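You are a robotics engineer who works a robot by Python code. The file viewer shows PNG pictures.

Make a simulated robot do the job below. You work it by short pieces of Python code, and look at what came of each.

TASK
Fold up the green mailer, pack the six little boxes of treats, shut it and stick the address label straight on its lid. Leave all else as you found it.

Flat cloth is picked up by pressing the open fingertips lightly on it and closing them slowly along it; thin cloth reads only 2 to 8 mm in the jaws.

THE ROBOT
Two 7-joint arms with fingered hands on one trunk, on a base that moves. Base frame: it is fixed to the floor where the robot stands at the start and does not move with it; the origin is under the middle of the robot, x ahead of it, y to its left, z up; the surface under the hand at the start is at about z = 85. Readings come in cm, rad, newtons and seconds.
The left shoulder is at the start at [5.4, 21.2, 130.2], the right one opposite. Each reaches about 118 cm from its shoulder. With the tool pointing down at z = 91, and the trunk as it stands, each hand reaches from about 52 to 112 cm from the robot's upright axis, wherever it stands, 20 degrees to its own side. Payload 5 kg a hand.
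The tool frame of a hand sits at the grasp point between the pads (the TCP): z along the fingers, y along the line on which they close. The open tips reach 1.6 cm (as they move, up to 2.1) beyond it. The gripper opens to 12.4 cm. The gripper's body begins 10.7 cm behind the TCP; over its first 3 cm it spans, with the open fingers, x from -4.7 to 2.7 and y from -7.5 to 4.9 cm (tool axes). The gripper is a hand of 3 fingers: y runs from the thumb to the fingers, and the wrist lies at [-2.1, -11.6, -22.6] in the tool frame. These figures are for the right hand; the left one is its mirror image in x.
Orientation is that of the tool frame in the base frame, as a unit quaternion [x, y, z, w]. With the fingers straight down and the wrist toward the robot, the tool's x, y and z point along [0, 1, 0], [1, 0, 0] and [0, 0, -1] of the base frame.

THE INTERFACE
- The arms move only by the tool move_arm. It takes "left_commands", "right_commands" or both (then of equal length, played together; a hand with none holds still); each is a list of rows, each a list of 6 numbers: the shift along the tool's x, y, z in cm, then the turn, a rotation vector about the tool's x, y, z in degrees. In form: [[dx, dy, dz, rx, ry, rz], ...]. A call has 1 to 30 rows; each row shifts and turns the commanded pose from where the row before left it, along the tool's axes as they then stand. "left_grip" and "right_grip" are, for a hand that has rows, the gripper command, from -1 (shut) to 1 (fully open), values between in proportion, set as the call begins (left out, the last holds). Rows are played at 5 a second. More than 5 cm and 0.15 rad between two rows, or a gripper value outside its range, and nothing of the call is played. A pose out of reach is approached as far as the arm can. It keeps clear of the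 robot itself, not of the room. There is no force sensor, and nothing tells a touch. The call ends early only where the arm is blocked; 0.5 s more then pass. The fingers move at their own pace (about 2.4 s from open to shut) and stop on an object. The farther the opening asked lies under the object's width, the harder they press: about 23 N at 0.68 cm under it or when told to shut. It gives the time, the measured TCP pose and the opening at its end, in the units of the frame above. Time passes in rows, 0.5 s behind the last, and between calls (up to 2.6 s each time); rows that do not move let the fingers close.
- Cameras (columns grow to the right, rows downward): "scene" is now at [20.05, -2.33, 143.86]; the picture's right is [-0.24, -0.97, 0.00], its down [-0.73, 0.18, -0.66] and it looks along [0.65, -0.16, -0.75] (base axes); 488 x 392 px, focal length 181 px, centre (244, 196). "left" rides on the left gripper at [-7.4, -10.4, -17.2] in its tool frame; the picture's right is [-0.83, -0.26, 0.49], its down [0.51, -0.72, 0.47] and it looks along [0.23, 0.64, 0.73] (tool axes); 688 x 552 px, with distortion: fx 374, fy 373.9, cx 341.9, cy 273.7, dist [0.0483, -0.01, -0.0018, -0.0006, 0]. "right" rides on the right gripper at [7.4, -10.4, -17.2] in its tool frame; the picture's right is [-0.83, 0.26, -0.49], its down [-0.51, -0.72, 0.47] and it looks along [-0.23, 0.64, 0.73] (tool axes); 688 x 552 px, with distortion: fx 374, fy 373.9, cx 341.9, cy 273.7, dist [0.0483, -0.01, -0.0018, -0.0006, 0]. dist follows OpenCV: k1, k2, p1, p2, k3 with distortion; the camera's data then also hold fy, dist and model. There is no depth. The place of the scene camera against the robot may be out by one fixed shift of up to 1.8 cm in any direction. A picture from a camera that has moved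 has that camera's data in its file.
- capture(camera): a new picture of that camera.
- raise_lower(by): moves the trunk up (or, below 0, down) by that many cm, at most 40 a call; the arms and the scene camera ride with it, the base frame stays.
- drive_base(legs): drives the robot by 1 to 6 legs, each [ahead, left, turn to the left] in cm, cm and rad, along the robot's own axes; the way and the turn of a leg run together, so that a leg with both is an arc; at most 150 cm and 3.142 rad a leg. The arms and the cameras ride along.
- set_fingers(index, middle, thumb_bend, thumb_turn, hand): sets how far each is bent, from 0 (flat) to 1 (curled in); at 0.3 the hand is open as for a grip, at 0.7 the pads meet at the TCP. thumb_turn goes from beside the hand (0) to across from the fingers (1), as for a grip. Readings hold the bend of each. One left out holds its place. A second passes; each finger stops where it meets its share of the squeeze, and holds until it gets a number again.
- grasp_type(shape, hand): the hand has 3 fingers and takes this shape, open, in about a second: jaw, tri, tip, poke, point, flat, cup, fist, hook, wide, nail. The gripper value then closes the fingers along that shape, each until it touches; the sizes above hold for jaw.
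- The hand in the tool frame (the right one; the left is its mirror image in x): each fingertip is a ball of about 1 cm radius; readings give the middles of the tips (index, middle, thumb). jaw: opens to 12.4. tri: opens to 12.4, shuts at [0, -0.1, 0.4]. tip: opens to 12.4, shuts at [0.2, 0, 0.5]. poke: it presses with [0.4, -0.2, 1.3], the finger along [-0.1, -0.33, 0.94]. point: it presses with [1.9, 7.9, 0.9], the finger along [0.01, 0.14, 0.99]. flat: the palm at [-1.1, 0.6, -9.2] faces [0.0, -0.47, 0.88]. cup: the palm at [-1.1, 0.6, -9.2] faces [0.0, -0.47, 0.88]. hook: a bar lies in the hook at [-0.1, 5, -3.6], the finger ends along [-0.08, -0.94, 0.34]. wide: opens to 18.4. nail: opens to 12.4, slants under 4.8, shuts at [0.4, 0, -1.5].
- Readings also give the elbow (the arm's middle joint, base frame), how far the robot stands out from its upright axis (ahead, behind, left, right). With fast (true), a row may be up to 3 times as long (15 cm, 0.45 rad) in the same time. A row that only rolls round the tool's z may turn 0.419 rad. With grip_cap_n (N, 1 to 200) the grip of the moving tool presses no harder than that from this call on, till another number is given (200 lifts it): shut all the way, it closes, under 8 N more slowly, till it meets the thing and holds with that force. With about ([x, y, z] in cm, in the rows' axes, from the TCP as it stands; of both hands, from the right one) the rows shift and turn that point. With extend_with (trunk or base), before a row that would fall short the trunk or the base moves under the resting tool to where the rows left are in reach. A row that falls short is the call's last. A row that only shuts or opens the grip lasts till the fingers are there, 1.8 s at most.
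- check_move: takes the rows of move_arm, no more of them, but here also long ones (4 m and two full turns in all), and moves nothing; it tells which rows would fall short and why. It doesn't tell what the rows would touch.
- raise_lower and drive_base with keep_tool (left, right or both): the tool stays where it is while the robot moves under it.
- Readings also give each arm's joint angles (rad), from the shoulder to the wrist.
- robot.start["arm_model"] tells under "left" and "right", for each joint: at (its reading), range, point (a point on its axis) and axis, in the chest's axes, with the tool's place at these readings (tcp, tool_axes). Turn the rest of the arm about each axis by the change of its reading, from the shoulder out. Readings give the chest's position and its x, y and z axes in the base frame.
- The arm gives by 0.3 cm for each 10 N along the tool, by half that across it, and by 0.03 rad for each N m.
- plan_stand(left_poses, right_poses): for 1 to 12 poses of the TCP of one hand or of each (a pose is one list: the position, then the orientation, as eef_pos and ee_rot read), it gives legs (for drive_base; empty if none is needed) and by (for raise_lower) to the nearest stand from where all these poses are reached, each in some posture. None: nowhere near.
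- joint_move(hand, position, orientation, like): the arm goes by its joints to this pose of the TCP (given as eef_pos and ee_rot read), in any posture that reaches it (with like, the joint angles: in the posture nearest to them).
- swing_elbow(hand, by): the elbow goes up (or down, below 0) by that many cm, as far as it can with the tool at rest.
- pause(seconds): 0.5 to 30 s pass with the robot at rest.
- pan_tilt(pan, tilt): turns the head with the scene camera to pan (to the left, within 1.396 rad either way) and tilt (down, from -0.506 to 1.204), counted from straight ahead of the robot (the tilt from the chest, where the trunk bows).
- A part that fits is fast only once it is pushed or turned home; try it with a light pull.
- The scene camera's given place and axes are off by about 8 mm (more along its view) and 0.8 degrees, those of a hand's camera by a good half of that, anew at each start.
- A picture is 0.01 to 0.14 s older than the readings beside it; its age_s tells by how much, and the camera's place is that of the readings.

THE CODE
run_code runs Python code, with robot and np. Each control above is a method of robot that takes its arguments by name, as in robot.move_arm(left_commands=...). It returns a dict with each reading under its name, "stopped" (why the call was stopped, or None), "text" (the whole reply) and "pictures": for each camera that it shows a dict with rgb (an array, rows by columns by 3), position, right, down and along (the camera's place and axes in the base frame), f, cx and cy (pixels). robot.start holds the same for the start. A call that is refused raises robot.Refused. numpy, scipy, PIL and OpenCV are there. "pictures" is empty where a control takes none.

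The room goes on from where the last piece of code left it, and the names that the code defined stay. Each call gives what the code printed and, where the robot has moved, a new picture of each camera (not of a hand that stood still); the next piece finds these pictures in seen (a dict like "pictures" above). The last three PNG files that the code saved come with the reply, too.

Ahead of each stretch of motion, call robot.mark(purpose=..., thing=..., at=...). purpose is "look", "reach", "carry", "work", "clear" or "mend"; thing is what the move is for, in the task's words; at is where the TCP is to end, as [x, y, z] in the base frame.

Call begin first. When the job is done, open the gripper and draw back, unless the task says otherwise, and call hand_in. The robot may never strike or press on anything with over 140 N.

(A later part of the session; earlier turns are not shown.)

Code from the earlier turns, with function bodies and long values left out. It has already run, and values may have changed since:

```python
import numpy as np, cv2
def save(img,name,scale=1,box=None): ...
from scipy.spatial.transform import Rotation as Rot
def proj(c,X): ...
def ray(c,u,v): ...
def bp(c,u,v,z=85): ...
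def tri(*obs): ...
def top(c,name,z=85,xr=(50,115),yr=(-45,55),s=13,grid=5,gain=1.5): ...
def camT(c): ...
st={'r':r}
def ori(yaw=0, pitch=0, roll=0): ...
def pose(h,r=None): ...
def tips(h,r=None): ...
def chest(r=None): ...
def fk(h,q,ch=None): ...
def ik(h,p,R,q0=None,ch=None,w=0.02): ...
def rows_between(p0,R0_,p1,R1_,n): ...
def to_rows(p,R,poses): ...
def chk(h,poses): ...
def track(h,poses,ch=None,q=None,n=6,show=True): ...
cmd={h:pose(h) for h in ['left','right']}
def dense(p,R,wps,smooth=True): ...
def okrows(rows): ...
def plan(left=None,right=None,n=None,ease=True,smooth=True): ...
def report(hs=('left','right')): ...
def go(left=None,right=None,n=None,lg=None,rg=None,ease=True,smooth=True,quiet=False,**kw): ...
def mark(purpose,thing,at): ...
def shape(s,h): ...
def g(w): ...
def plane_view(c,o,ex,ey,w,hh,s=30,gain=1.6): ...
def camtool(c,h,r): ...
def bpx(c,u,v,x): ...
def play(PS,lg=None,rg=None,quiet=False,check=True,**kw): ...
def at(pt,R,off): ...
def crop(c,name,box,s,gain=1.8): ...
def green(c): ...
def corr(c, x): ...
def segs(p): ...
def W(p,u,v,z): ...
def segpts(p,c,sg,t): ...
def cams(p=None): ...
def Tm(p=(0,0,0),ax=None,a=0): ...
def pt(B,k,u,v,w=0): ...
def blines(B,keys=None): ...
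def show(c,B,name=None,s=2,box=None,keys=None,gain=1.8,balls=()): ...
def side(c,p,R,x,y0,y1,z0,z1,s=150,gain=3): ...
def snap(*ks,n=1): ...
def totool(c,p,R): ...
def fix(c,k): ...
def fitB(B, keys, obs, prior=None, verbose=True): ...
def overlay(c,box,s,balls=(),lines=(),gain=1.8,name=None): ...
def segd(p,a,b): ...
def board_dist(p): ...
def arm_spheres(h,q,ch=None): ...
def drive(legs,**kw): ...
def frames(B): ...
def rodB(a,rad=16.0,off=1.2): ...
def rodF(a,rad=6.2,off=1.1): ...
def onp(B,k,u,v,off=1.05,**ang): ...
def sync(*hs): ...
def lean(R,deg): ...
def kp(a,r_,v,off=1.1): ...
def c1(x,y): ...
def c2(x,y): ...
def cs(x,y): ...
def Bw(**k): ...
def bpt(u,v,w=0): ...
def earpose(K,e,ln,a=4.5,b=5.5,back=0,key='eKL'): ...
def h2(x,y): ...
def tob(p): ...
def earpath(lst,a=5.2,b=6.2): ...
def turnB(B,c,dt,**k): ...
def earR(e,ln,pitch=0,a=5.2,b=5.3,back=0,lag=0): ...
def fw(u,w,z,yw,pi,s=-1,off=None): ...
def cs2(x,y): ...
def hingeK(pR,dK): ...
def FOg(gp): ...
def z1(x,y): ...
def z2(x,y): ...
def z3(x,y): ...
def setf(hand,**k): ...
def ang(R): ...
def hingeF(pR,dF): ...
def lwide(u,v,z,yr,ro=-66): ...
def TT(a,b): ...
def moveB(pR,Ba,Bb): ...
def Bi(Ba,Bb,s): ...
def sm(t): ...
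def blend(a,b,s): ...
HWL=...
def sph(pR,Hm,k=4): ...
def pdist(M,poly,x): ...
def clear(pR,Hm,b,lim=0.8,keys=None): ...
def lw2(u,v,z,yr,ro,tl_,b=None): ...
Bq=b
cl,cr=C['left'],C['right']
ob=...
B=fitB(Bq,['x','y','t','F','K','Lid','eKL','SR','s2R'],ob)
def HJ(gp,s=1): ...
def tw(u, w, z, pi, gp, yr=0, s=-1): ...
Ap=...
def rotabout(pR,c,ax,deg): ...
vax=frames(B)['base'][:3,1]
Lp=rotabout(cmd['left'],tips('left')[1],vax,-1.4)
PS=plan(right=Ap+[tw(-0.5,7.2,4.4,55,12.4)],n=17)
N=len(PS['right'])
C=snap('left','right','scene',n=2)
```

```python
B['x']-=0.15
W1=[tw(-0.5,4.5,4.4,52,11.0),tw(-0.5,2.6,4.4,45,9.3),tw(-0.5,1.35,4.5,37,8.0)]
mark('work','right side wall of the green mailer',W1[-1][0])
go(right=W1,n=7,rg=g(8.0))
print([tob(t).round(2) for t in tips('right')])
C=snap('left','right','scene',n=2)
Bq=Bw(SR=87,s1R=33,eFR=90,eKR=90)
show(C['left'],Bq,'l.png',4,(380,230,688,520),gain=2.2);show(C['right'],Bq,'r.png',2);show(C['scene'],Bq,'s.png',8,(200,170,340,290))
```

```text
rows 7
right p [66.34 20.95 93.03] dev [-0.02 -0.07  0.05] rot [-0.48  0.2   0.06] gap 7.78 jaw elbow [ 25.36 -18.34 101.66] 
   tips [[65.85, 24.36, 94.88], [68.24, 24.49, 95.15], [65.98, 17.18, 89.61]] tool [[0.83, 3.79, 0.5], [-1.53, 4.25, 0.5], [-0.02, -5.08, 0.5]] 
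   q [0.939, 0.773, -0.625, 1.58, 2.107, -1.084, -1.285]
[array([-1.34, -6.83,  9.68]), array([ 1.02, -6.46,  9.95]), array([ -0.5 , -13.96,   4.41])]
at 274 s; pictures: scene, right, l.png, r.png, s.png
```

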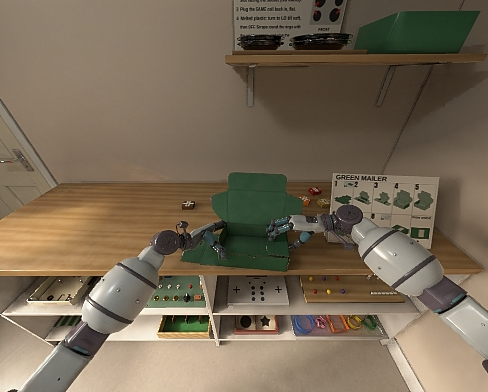

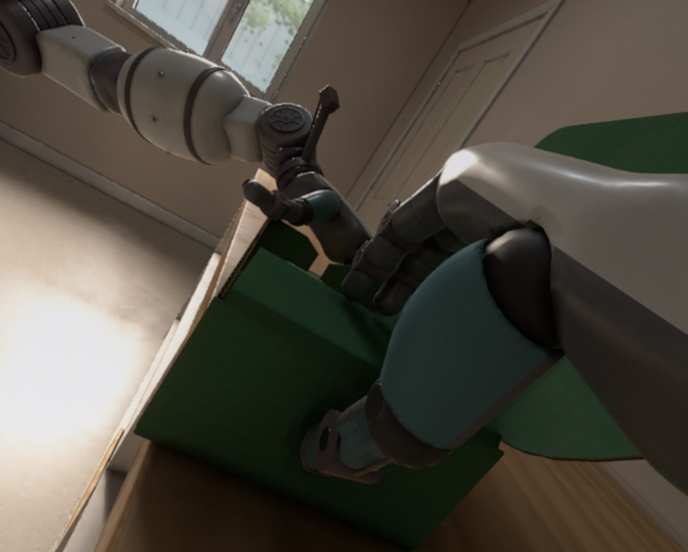

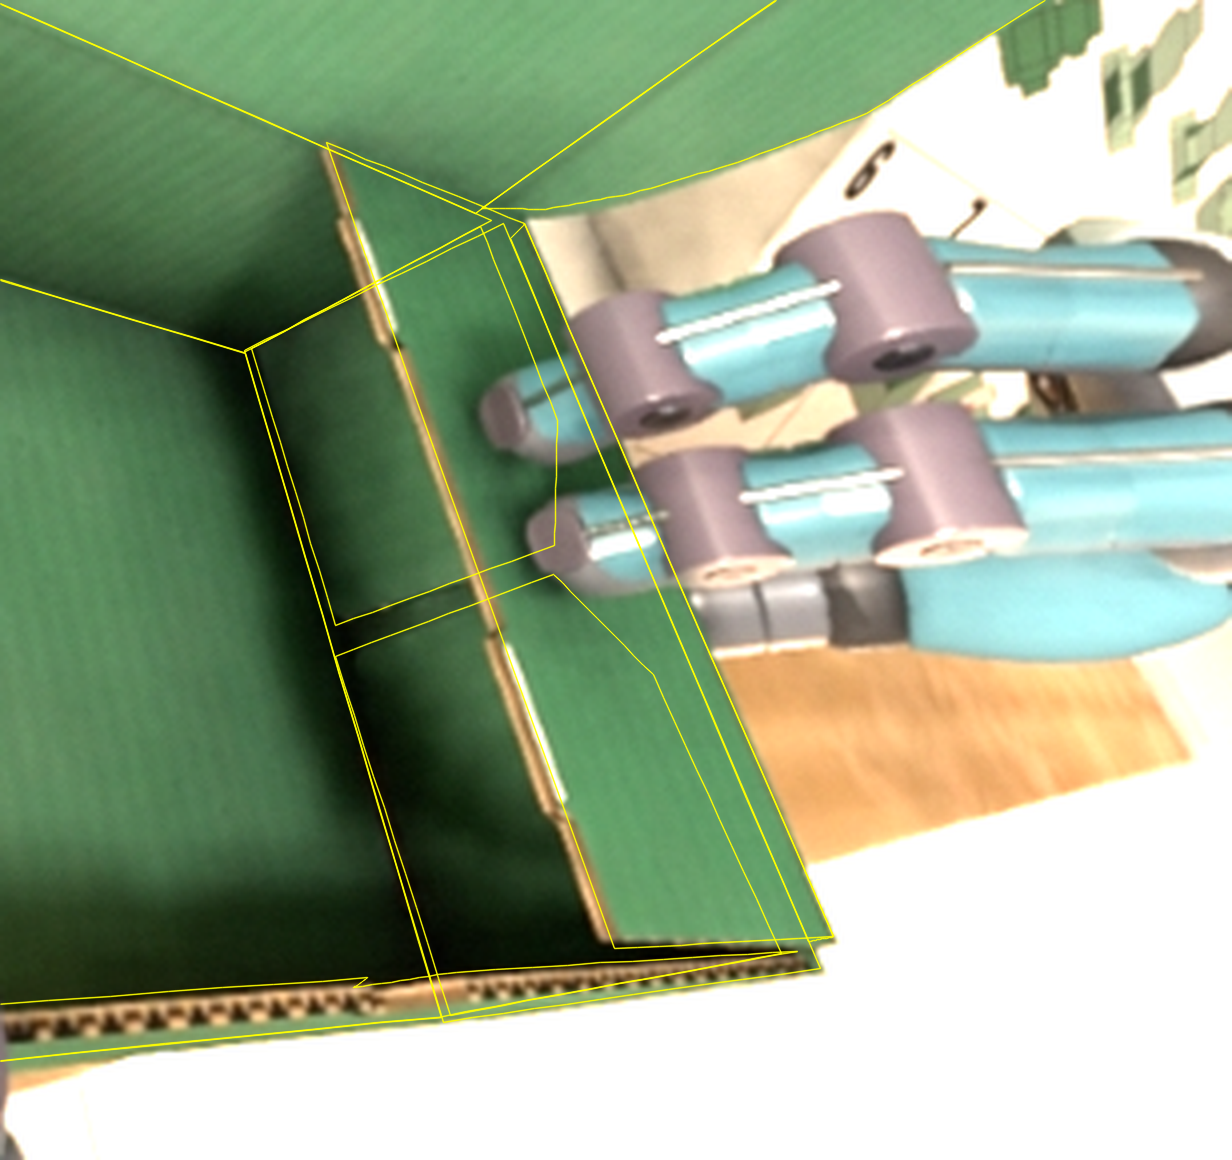

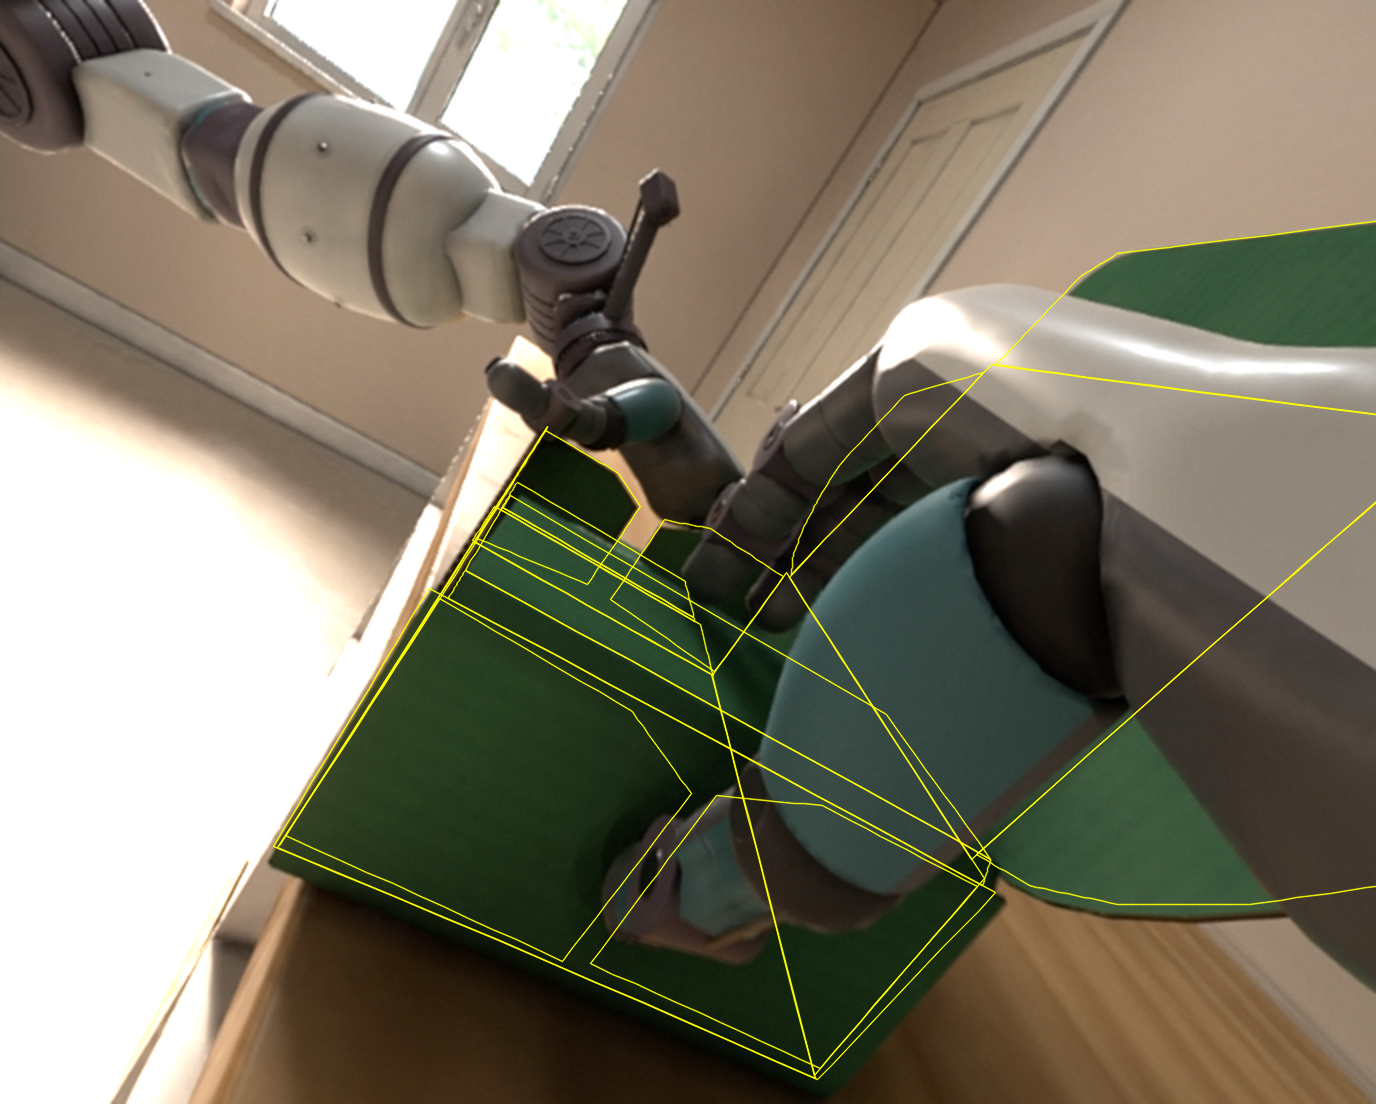

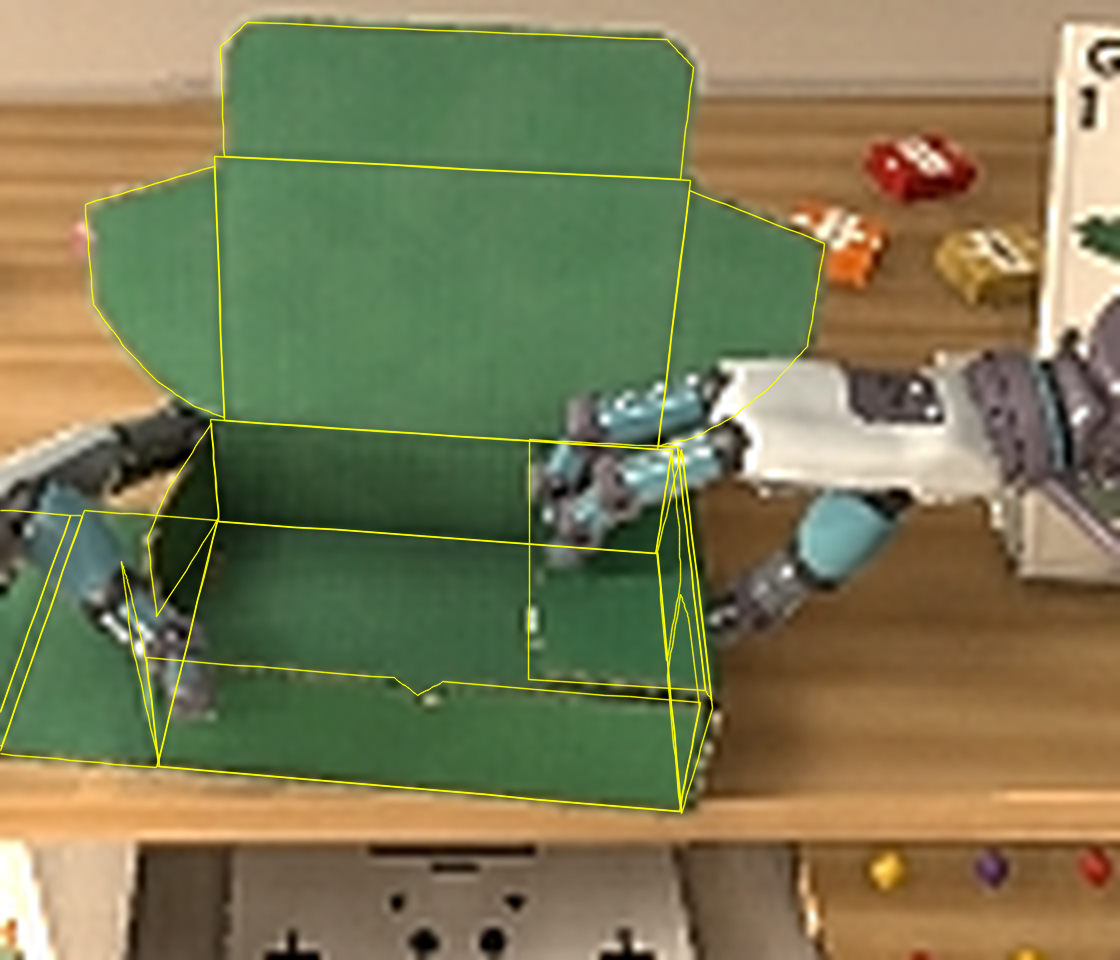

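```python
B=Bq
PS={'right':[tw(-0.5,1.35,4.5,pi,gp) for pi,gp in [(31,7.2),(24.5,6.2),(18,5.2),(12,4.4),(9,4.3)]]}
play(PS,rg=g(4.3),grip_cap_n=200)
print([tob(t).round(2) for t in tips('right')],[tob(t).round(2) for t in tips('left')])
C=snap('left','right','scene',n=2)
Bq=Bw(SR=87,s1R=55,s2R=85)
show(C['left'],Bq,'l.png',4,(380,230,688,520),gain=2.2);show(C['right'],Bq,'r.png',2);show(C['scene'],Bq,'s.png',8,(200,170,340,290))
```

```text
rows 5
right p [66.34 20.48 91.5 ] dev [0.06 0.19 1.  ] rot [ 0.63 -0.3   0.05] gap 6.14 jaw elbow [ 30.26 -19.2  108.  ] 
   tips [[65.93, 23.92, 91.63], [68.25, 24.05, 91.75], [65.92, 16.03, 90.38]] tool [[0.75, 3.36, 0.44], [-1.54, 3.73, 0.39], [-0.02, -4.59, 0.36]] 
   q [1.169, 0.813, -0.876, 1.674, 1.7, -1.143, -0.913]
[array([-1.22, -7.26,  6.43]), array([ 1.07, -6.9 ,  6.55]), array([ -0.43, -15.11,   5.18])] [array([ 9.68, 10.19,  4.84]), array([ 9.03, 10.63,  2.38]), array([-10.71,   9.69,   8.91])]
at 276 s; pictures: scene, right, l.png, r.png, s.png
```

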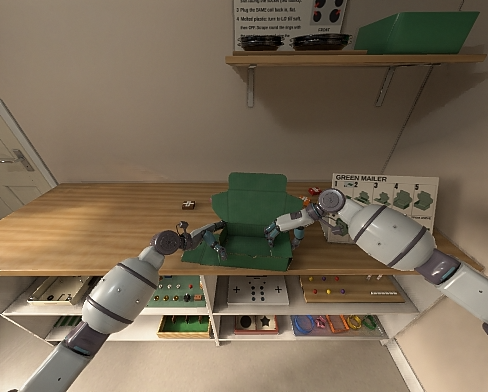

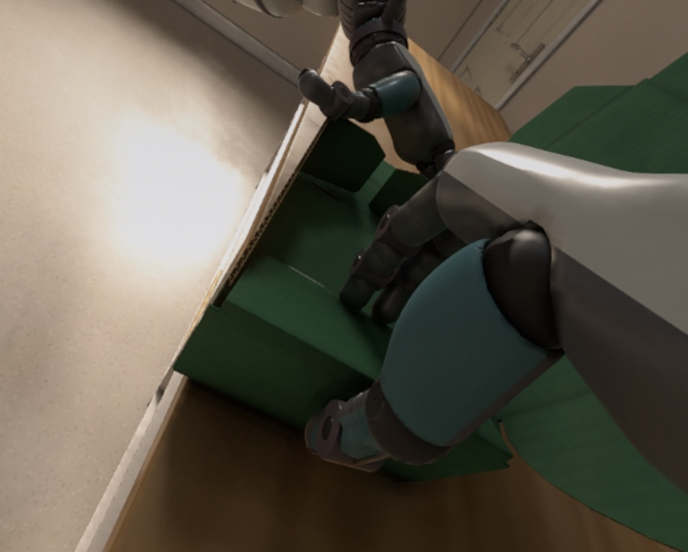

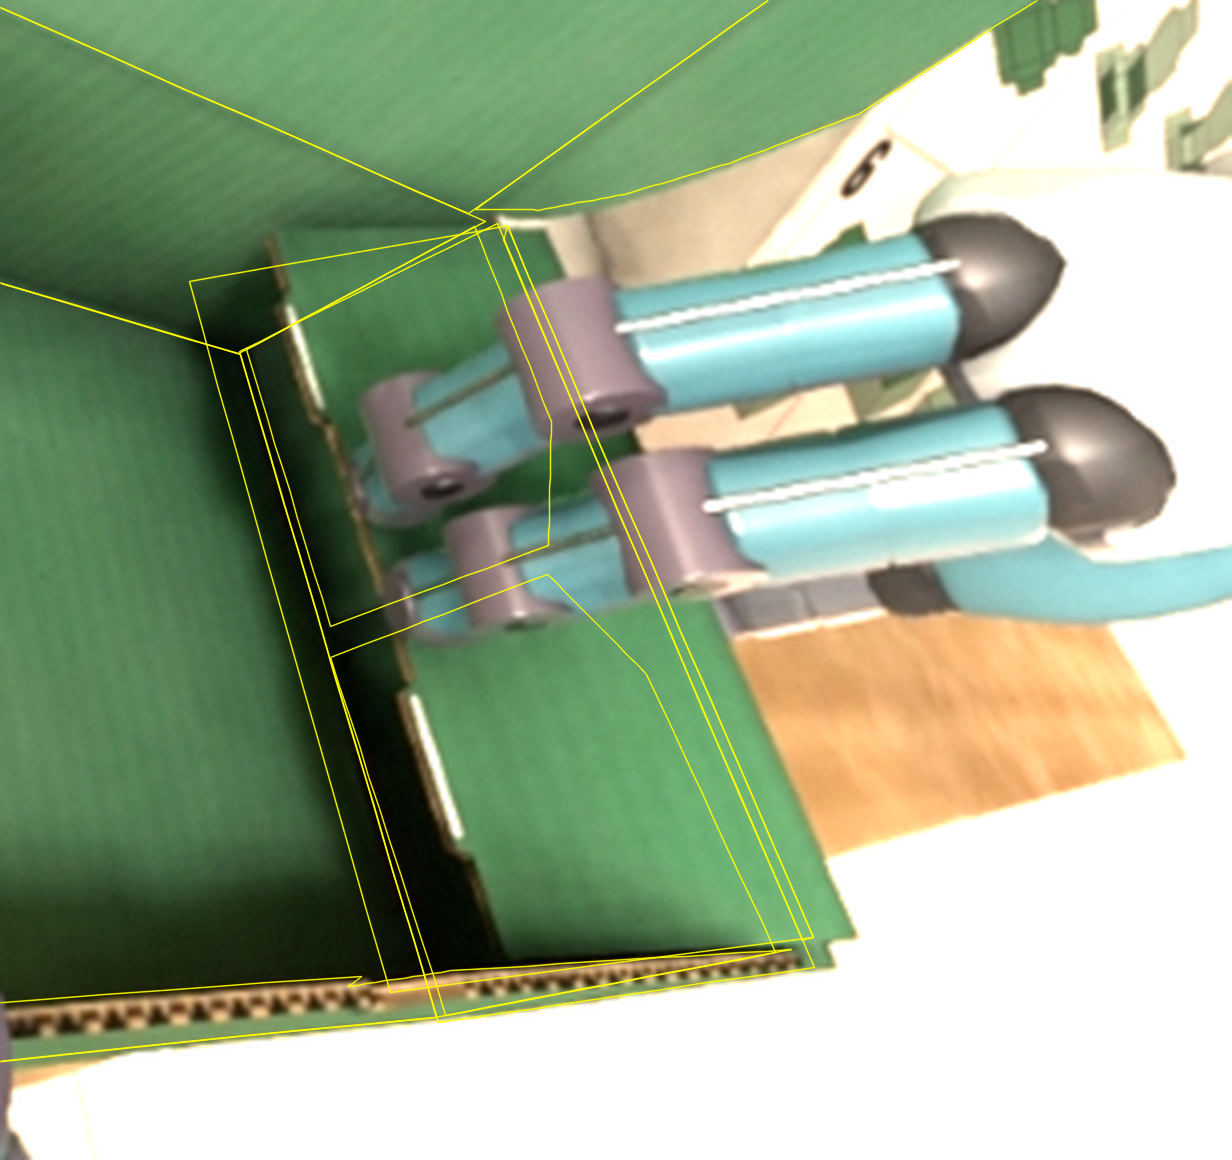

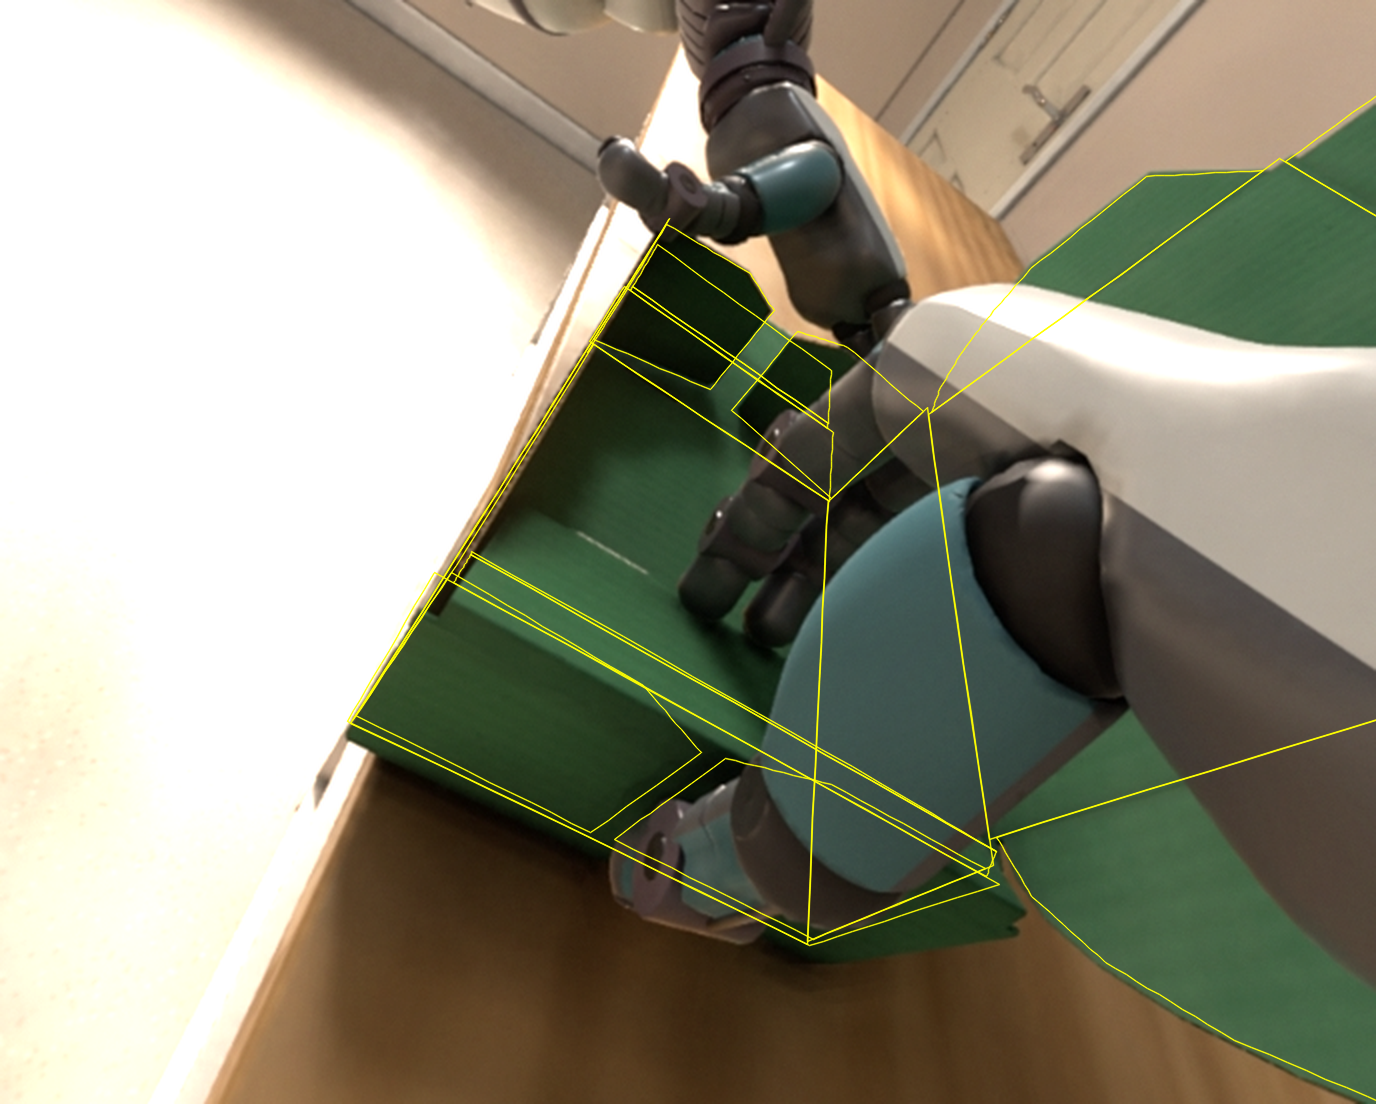

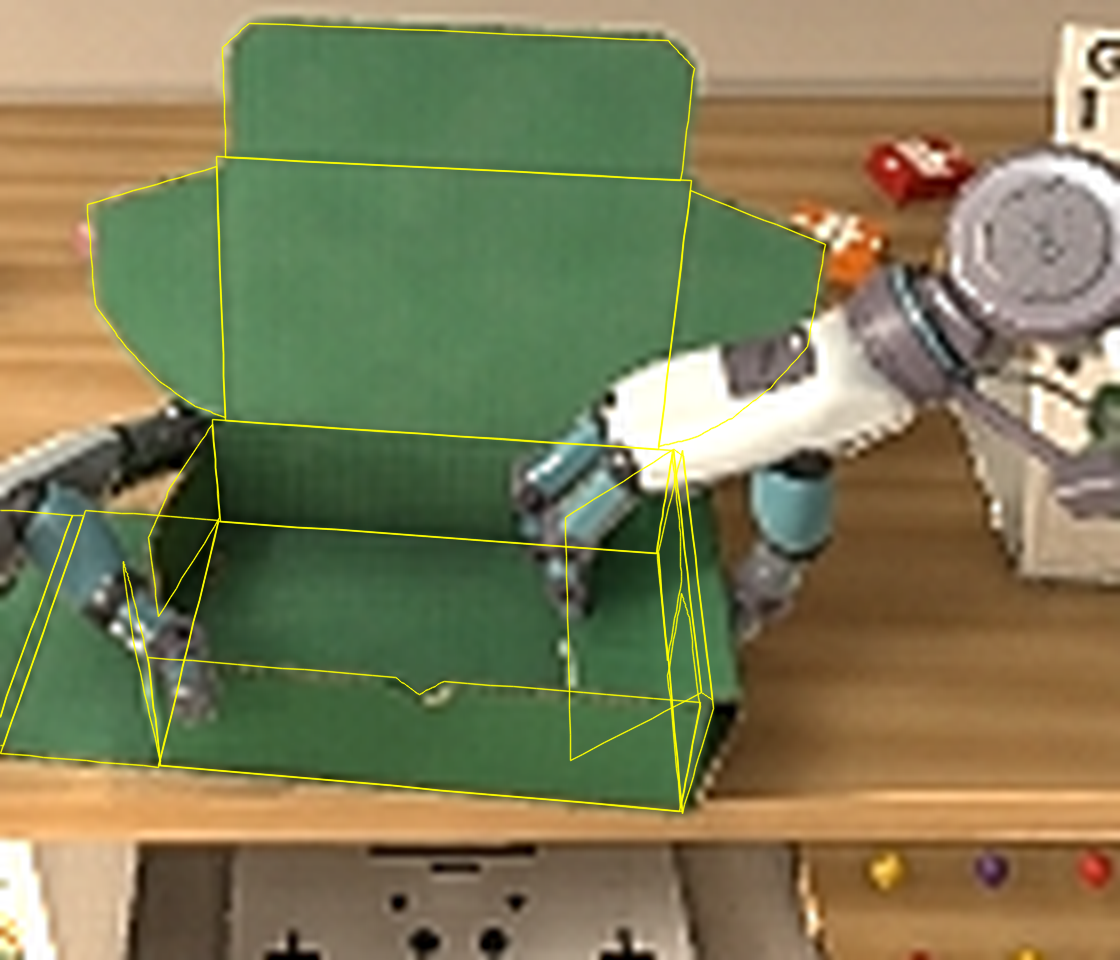

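```python
WA=[tw(-0.5,1.9,4.8,19,5.6),tw(-0.5,1.15,4.5,29,5.5),tw(-0.5,1.08,4.5,31,5.5)]
mark('mend','right side wall of the green mailer',WA[-1][0])
go(right=WA,n=6,rg=g(5.5))
print([tob(t).round(2) for t in tips('right')],st['r']['right_bend'])
C=snap('left','right',n=2)
Bq=Bw(SR=90,s1R=35,s2R=66)
show(C['left'],Bq,'l.png',4,(380,230,688,520),gain=2.2);show(C['right'],Bq,'r.png',2)
```

```text
rows 6
right p [66.39 20.43 92.03] dev [ 0.08 -0.11  0.12] rot [-0.38  0.38  0.24] gap 5.76 jaw elbow [ 26.26 -19.44 103.68] 
   tips [[65.95, 24.12, 93.63], [68.23, 23.76, 93.53], [66.04, 17.19, 89.71]] tool [[0.8, 3.94, 0.47], [-1.5, 3.77, 0.48], [0.02, -3.99, 0.34]] 
   q [0.988, 0.801, -0.689, 1.595, 2.033, -1.079, -1.222]
[array([-1.22, -7.06,  8.43]), array([ 1.08, -7.19,  8.33]), array([ -0.43, -13.95,   4.51])] [0.51, 0.52, 0.5, 1.0]
at 277 s; pictures: scene, right, l.png, r.png
```

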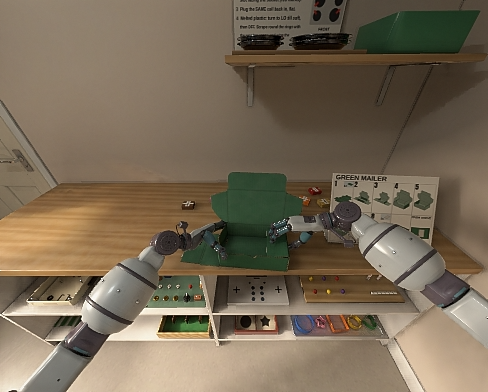

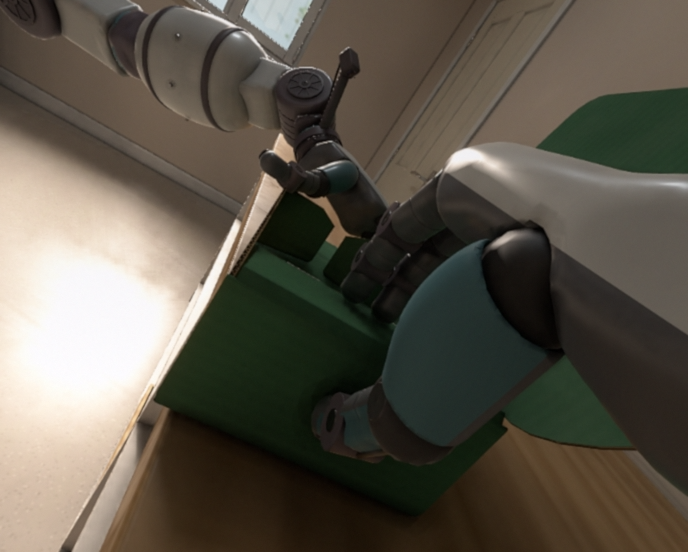

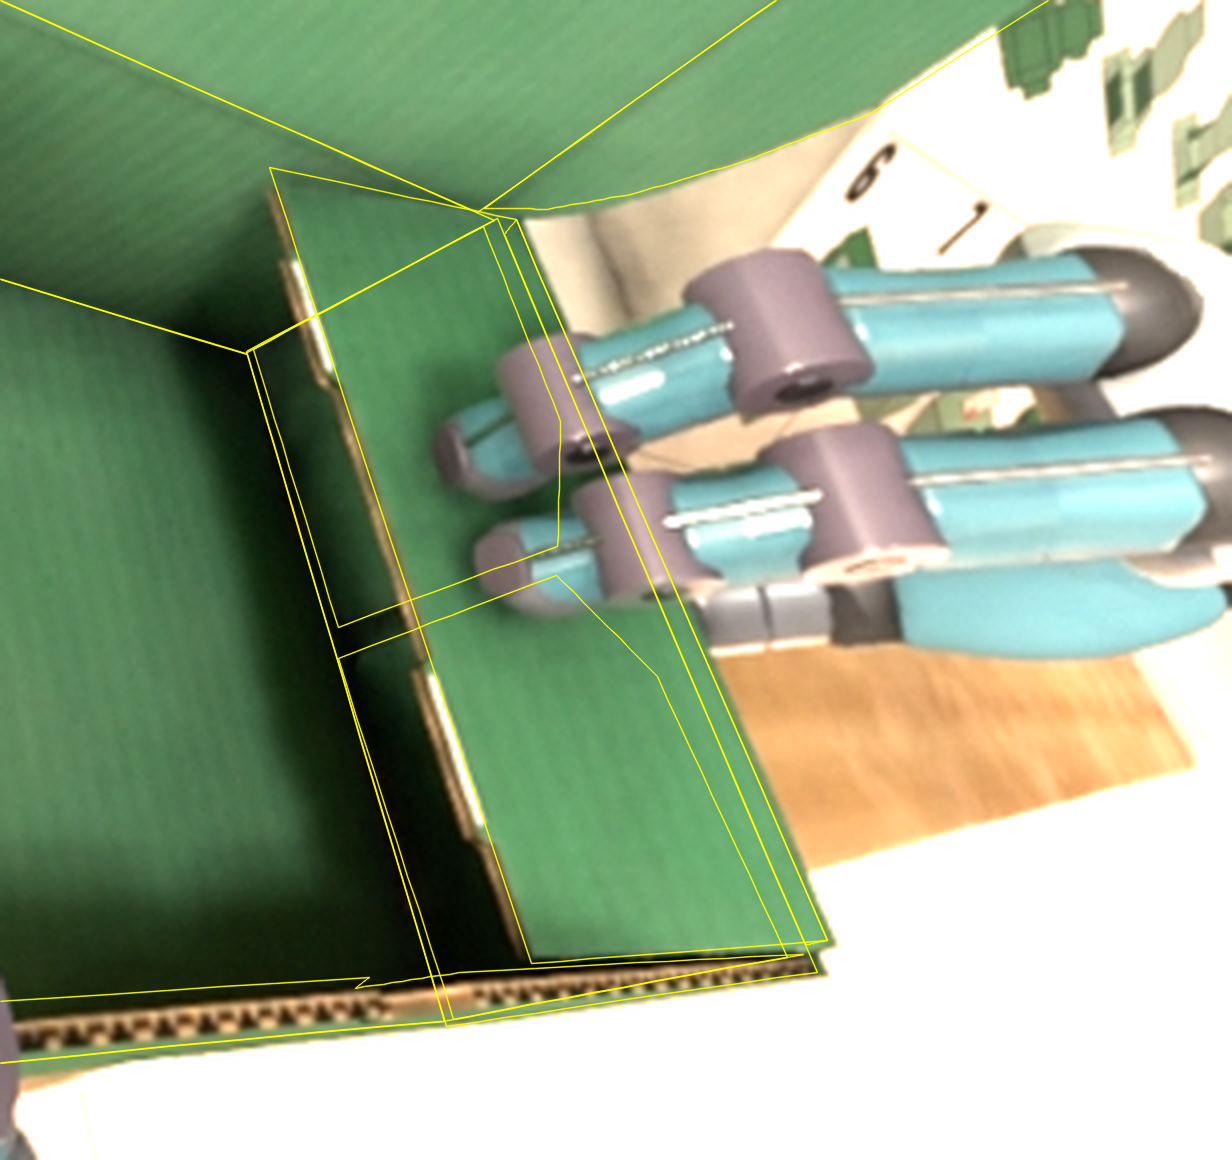

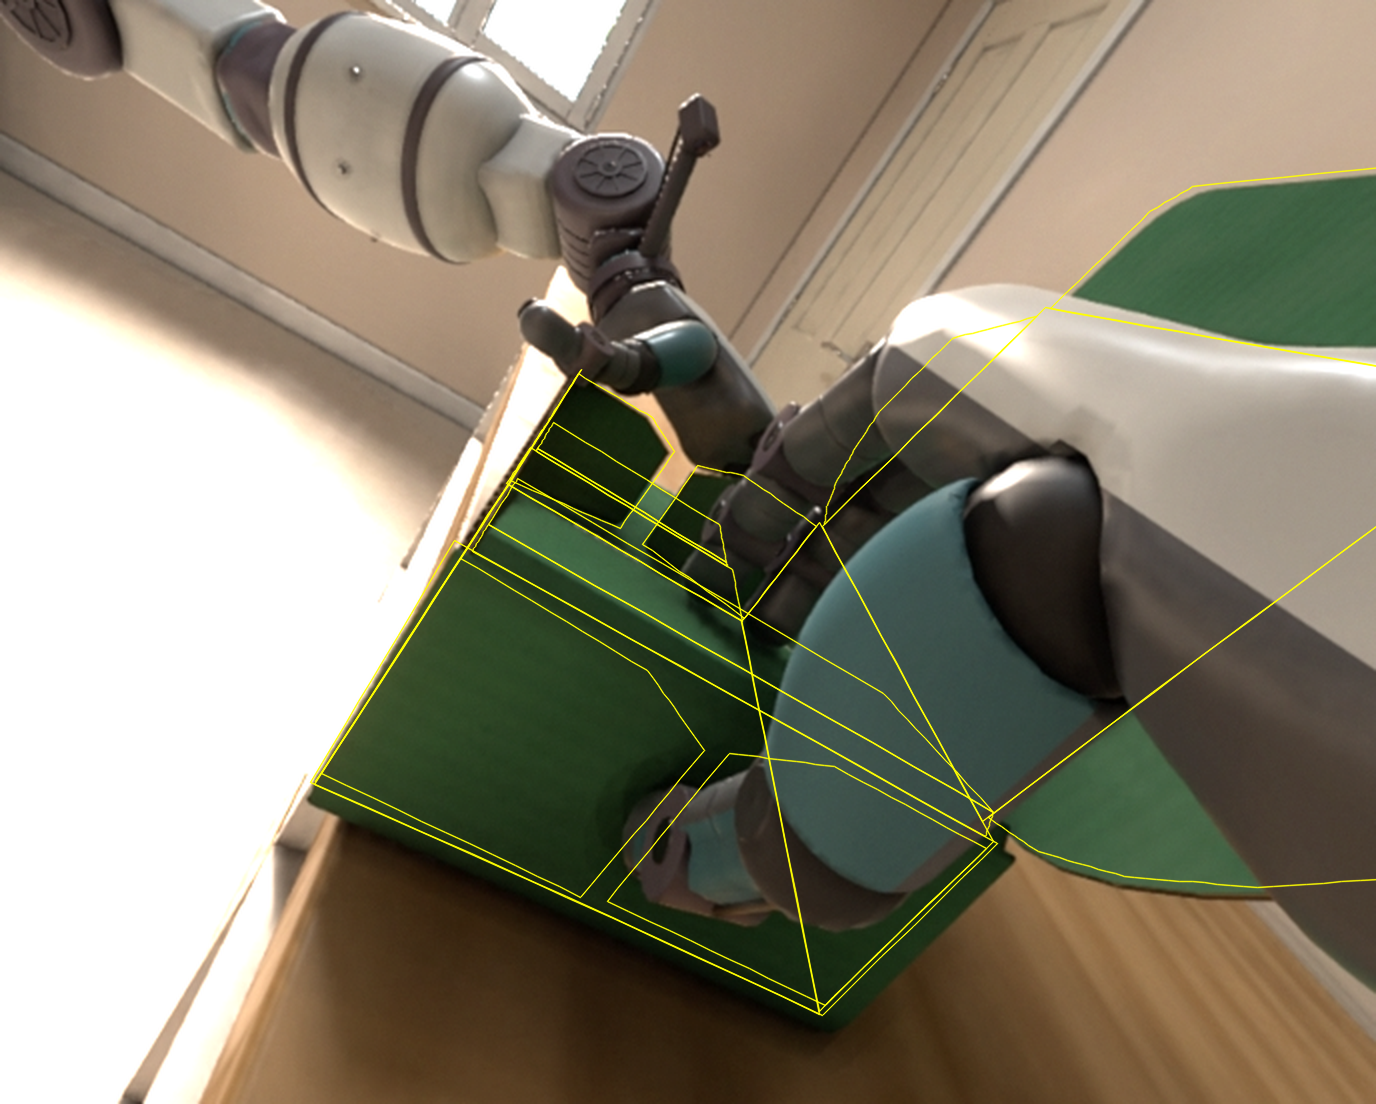

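```python
B=Bq
def tw2(u,w,z,pi,off,s=-1,yr=0): return at(bpt(u,s*(12.6+w),z),ori(B['t']-s*90+yr,pi,0),off)
TOf=(0,-3.99,0.34)
WB=[tw2(-0.5,0.98,4.5,pi,TOf) for pi in (27,20,13,7)]
mark('work','right side wall of the green mailer',WB[-1][0])
go(right=WB,n=7)
print([tob(t).round(2) for t in tips('right')],st['r']['right_bend'])
C=snap('left','right',n=2)
Bq=Bw(SR=90,s1R=48,s2R=77)
show(C['left'],Bq,'l.png',4,(380,230,688,520),gain=2.2);show(C['right'],Bq,'r.png',2)
```

```text
rows 7
right p [66.47 21.26 90.79] dev [ 0.07 -0.19  0.27] rot [-0.    0.28 -0.11] gap 5.55 jaw elbow [ 31.57 -18.56 108.05] 
   tips [[66.07, 25.11, 90.74], [68.23, 24.66, 90.69], [66.05, 17.43, 89.89]] tool [[0.79, 3.75, 0.51], [-1.4, 3.52, 0.52], [0.02, -3.94, 0.43]] 
   q [1.206, 0.798, -0.922, 1.674, 1.656, -1.154, -0.862]
[array([-1.2 , -6.06,  5.54]), array([ 0.99, -6.29,  5.49]), array([ -0.45, -13.7 ,   4.69])] [0.51, 0.53, 0.52, 1.0]
at 279 s; pictures: scene, right, l.png, r.png
```

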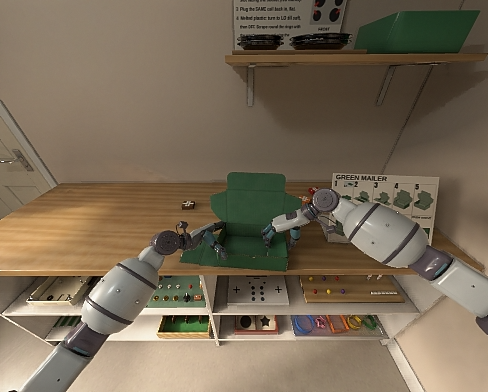

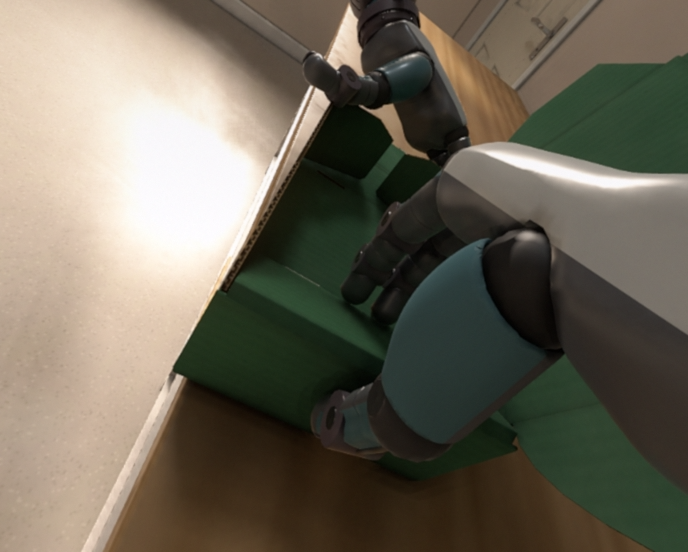

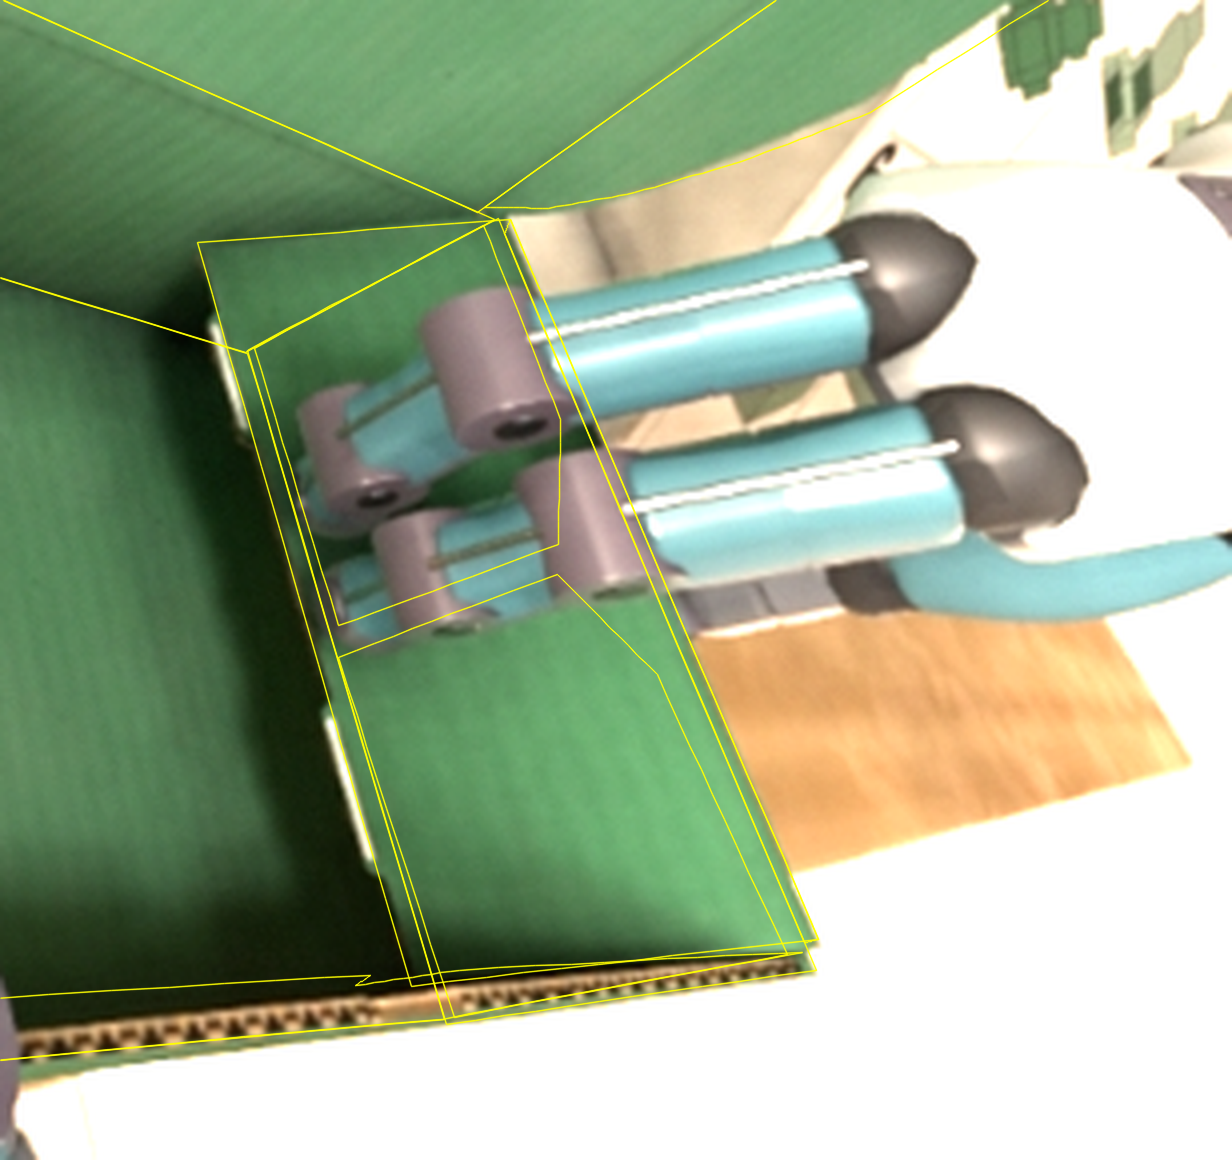

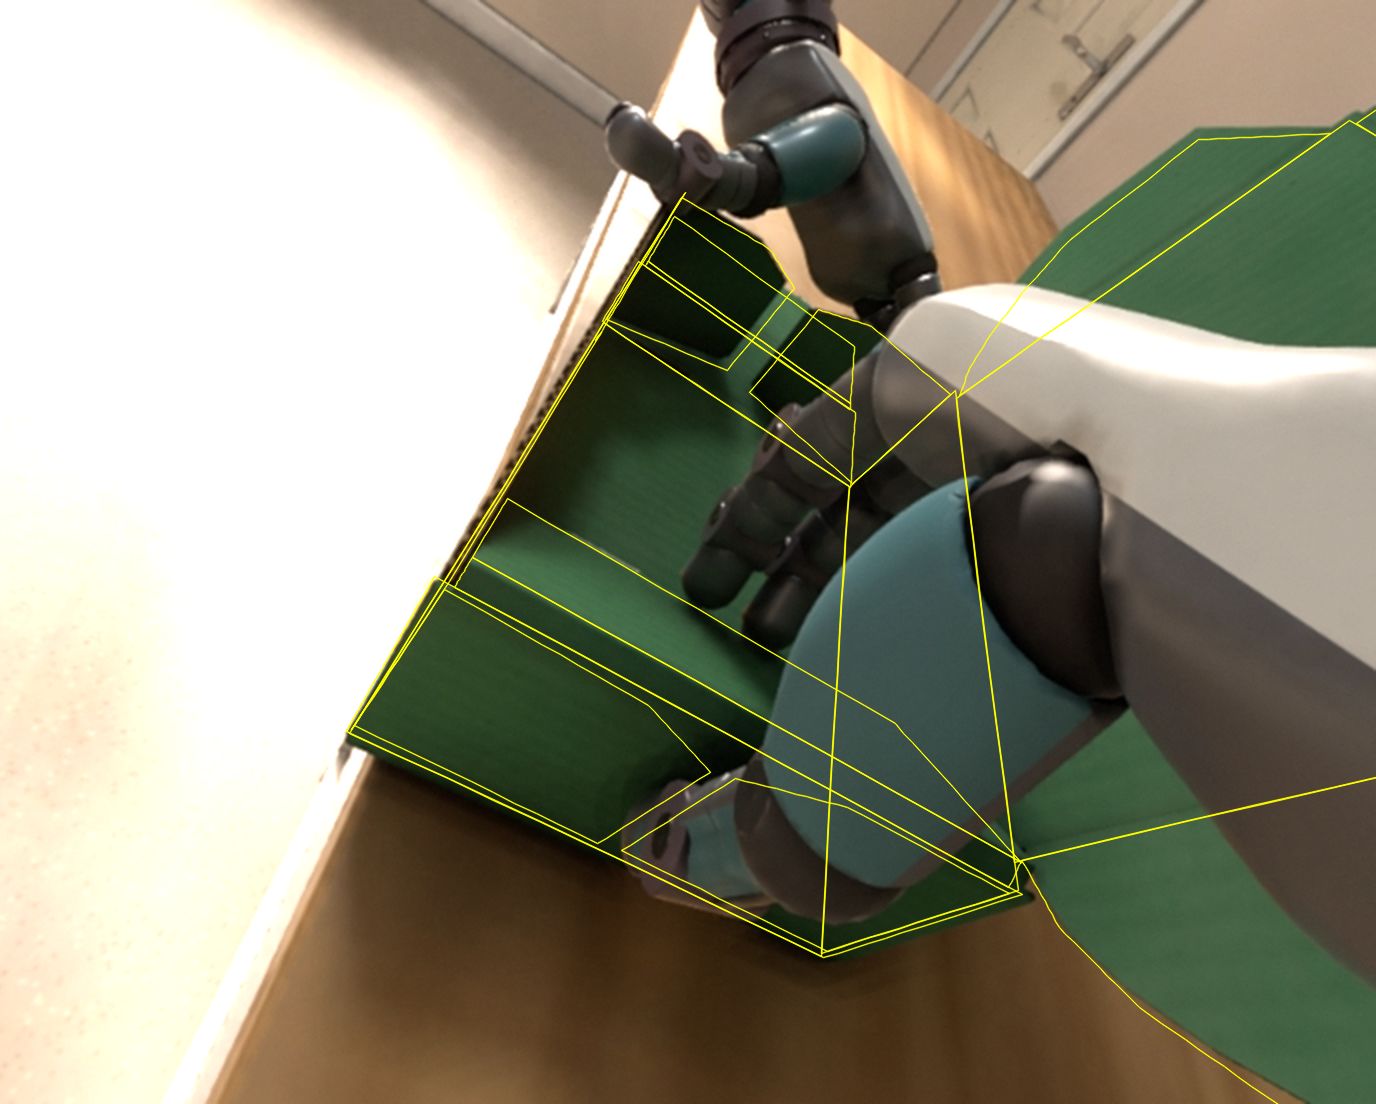

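```python
B=Bq
setf('right',index=0.66,middle=0.66)
report(['right'])
print([tob(t).round(2) for t in tips('right')],[tob(t).round(2) for t in tips('left')])
C=snap('left','right',n=2)
Bq=Bw(SR=90,s1R=56,s2R=86)
show(C['left'],Bq,'l.png',4,(380,230,688,520),gain=2.2);show(C['right'],Bq,'r.png',2)
```

```text
right None [0.65, 0.61, 0.53, 1.0] [[0.77, 1.54, 0.46], [-1.58, 2.02, 0.91], [-0.13, -3.97, 0.43]]
right p [66.54 21.36 90.7 ] dev [ 0.13 -0.1   0.18] rot [-0.1   0.15 -0.12] gap 4.26 fingers elbow [ 31.52 -18.78 108.21] 
   tips [[65.93, 23.01, 90.43], [68.32, 23.3, 90.03], [66.27, 17.48, 89.8]] tool [[0.77, 1.54, 0.46], [-1.58, 2.02, 0.91], [-0.13, -3.97, 0.43]] 
   q [1.206, 0.798, -0.923, 1.676, 1.655, -1.154, -0.86]
[array([-1.13, -8.16,  5.23]), array([ 1.22, -7.64,  4.83]), array([ -0.24, -13.64,   4.6 ])] [array([ 9.8 , 10.24,  4.76]), array([ 9.21, 10.73,  2.48]), array([-10.64,   9.7 ,   9.13])]
at 281 s; pictures: scene, right, l.png, r.png
```

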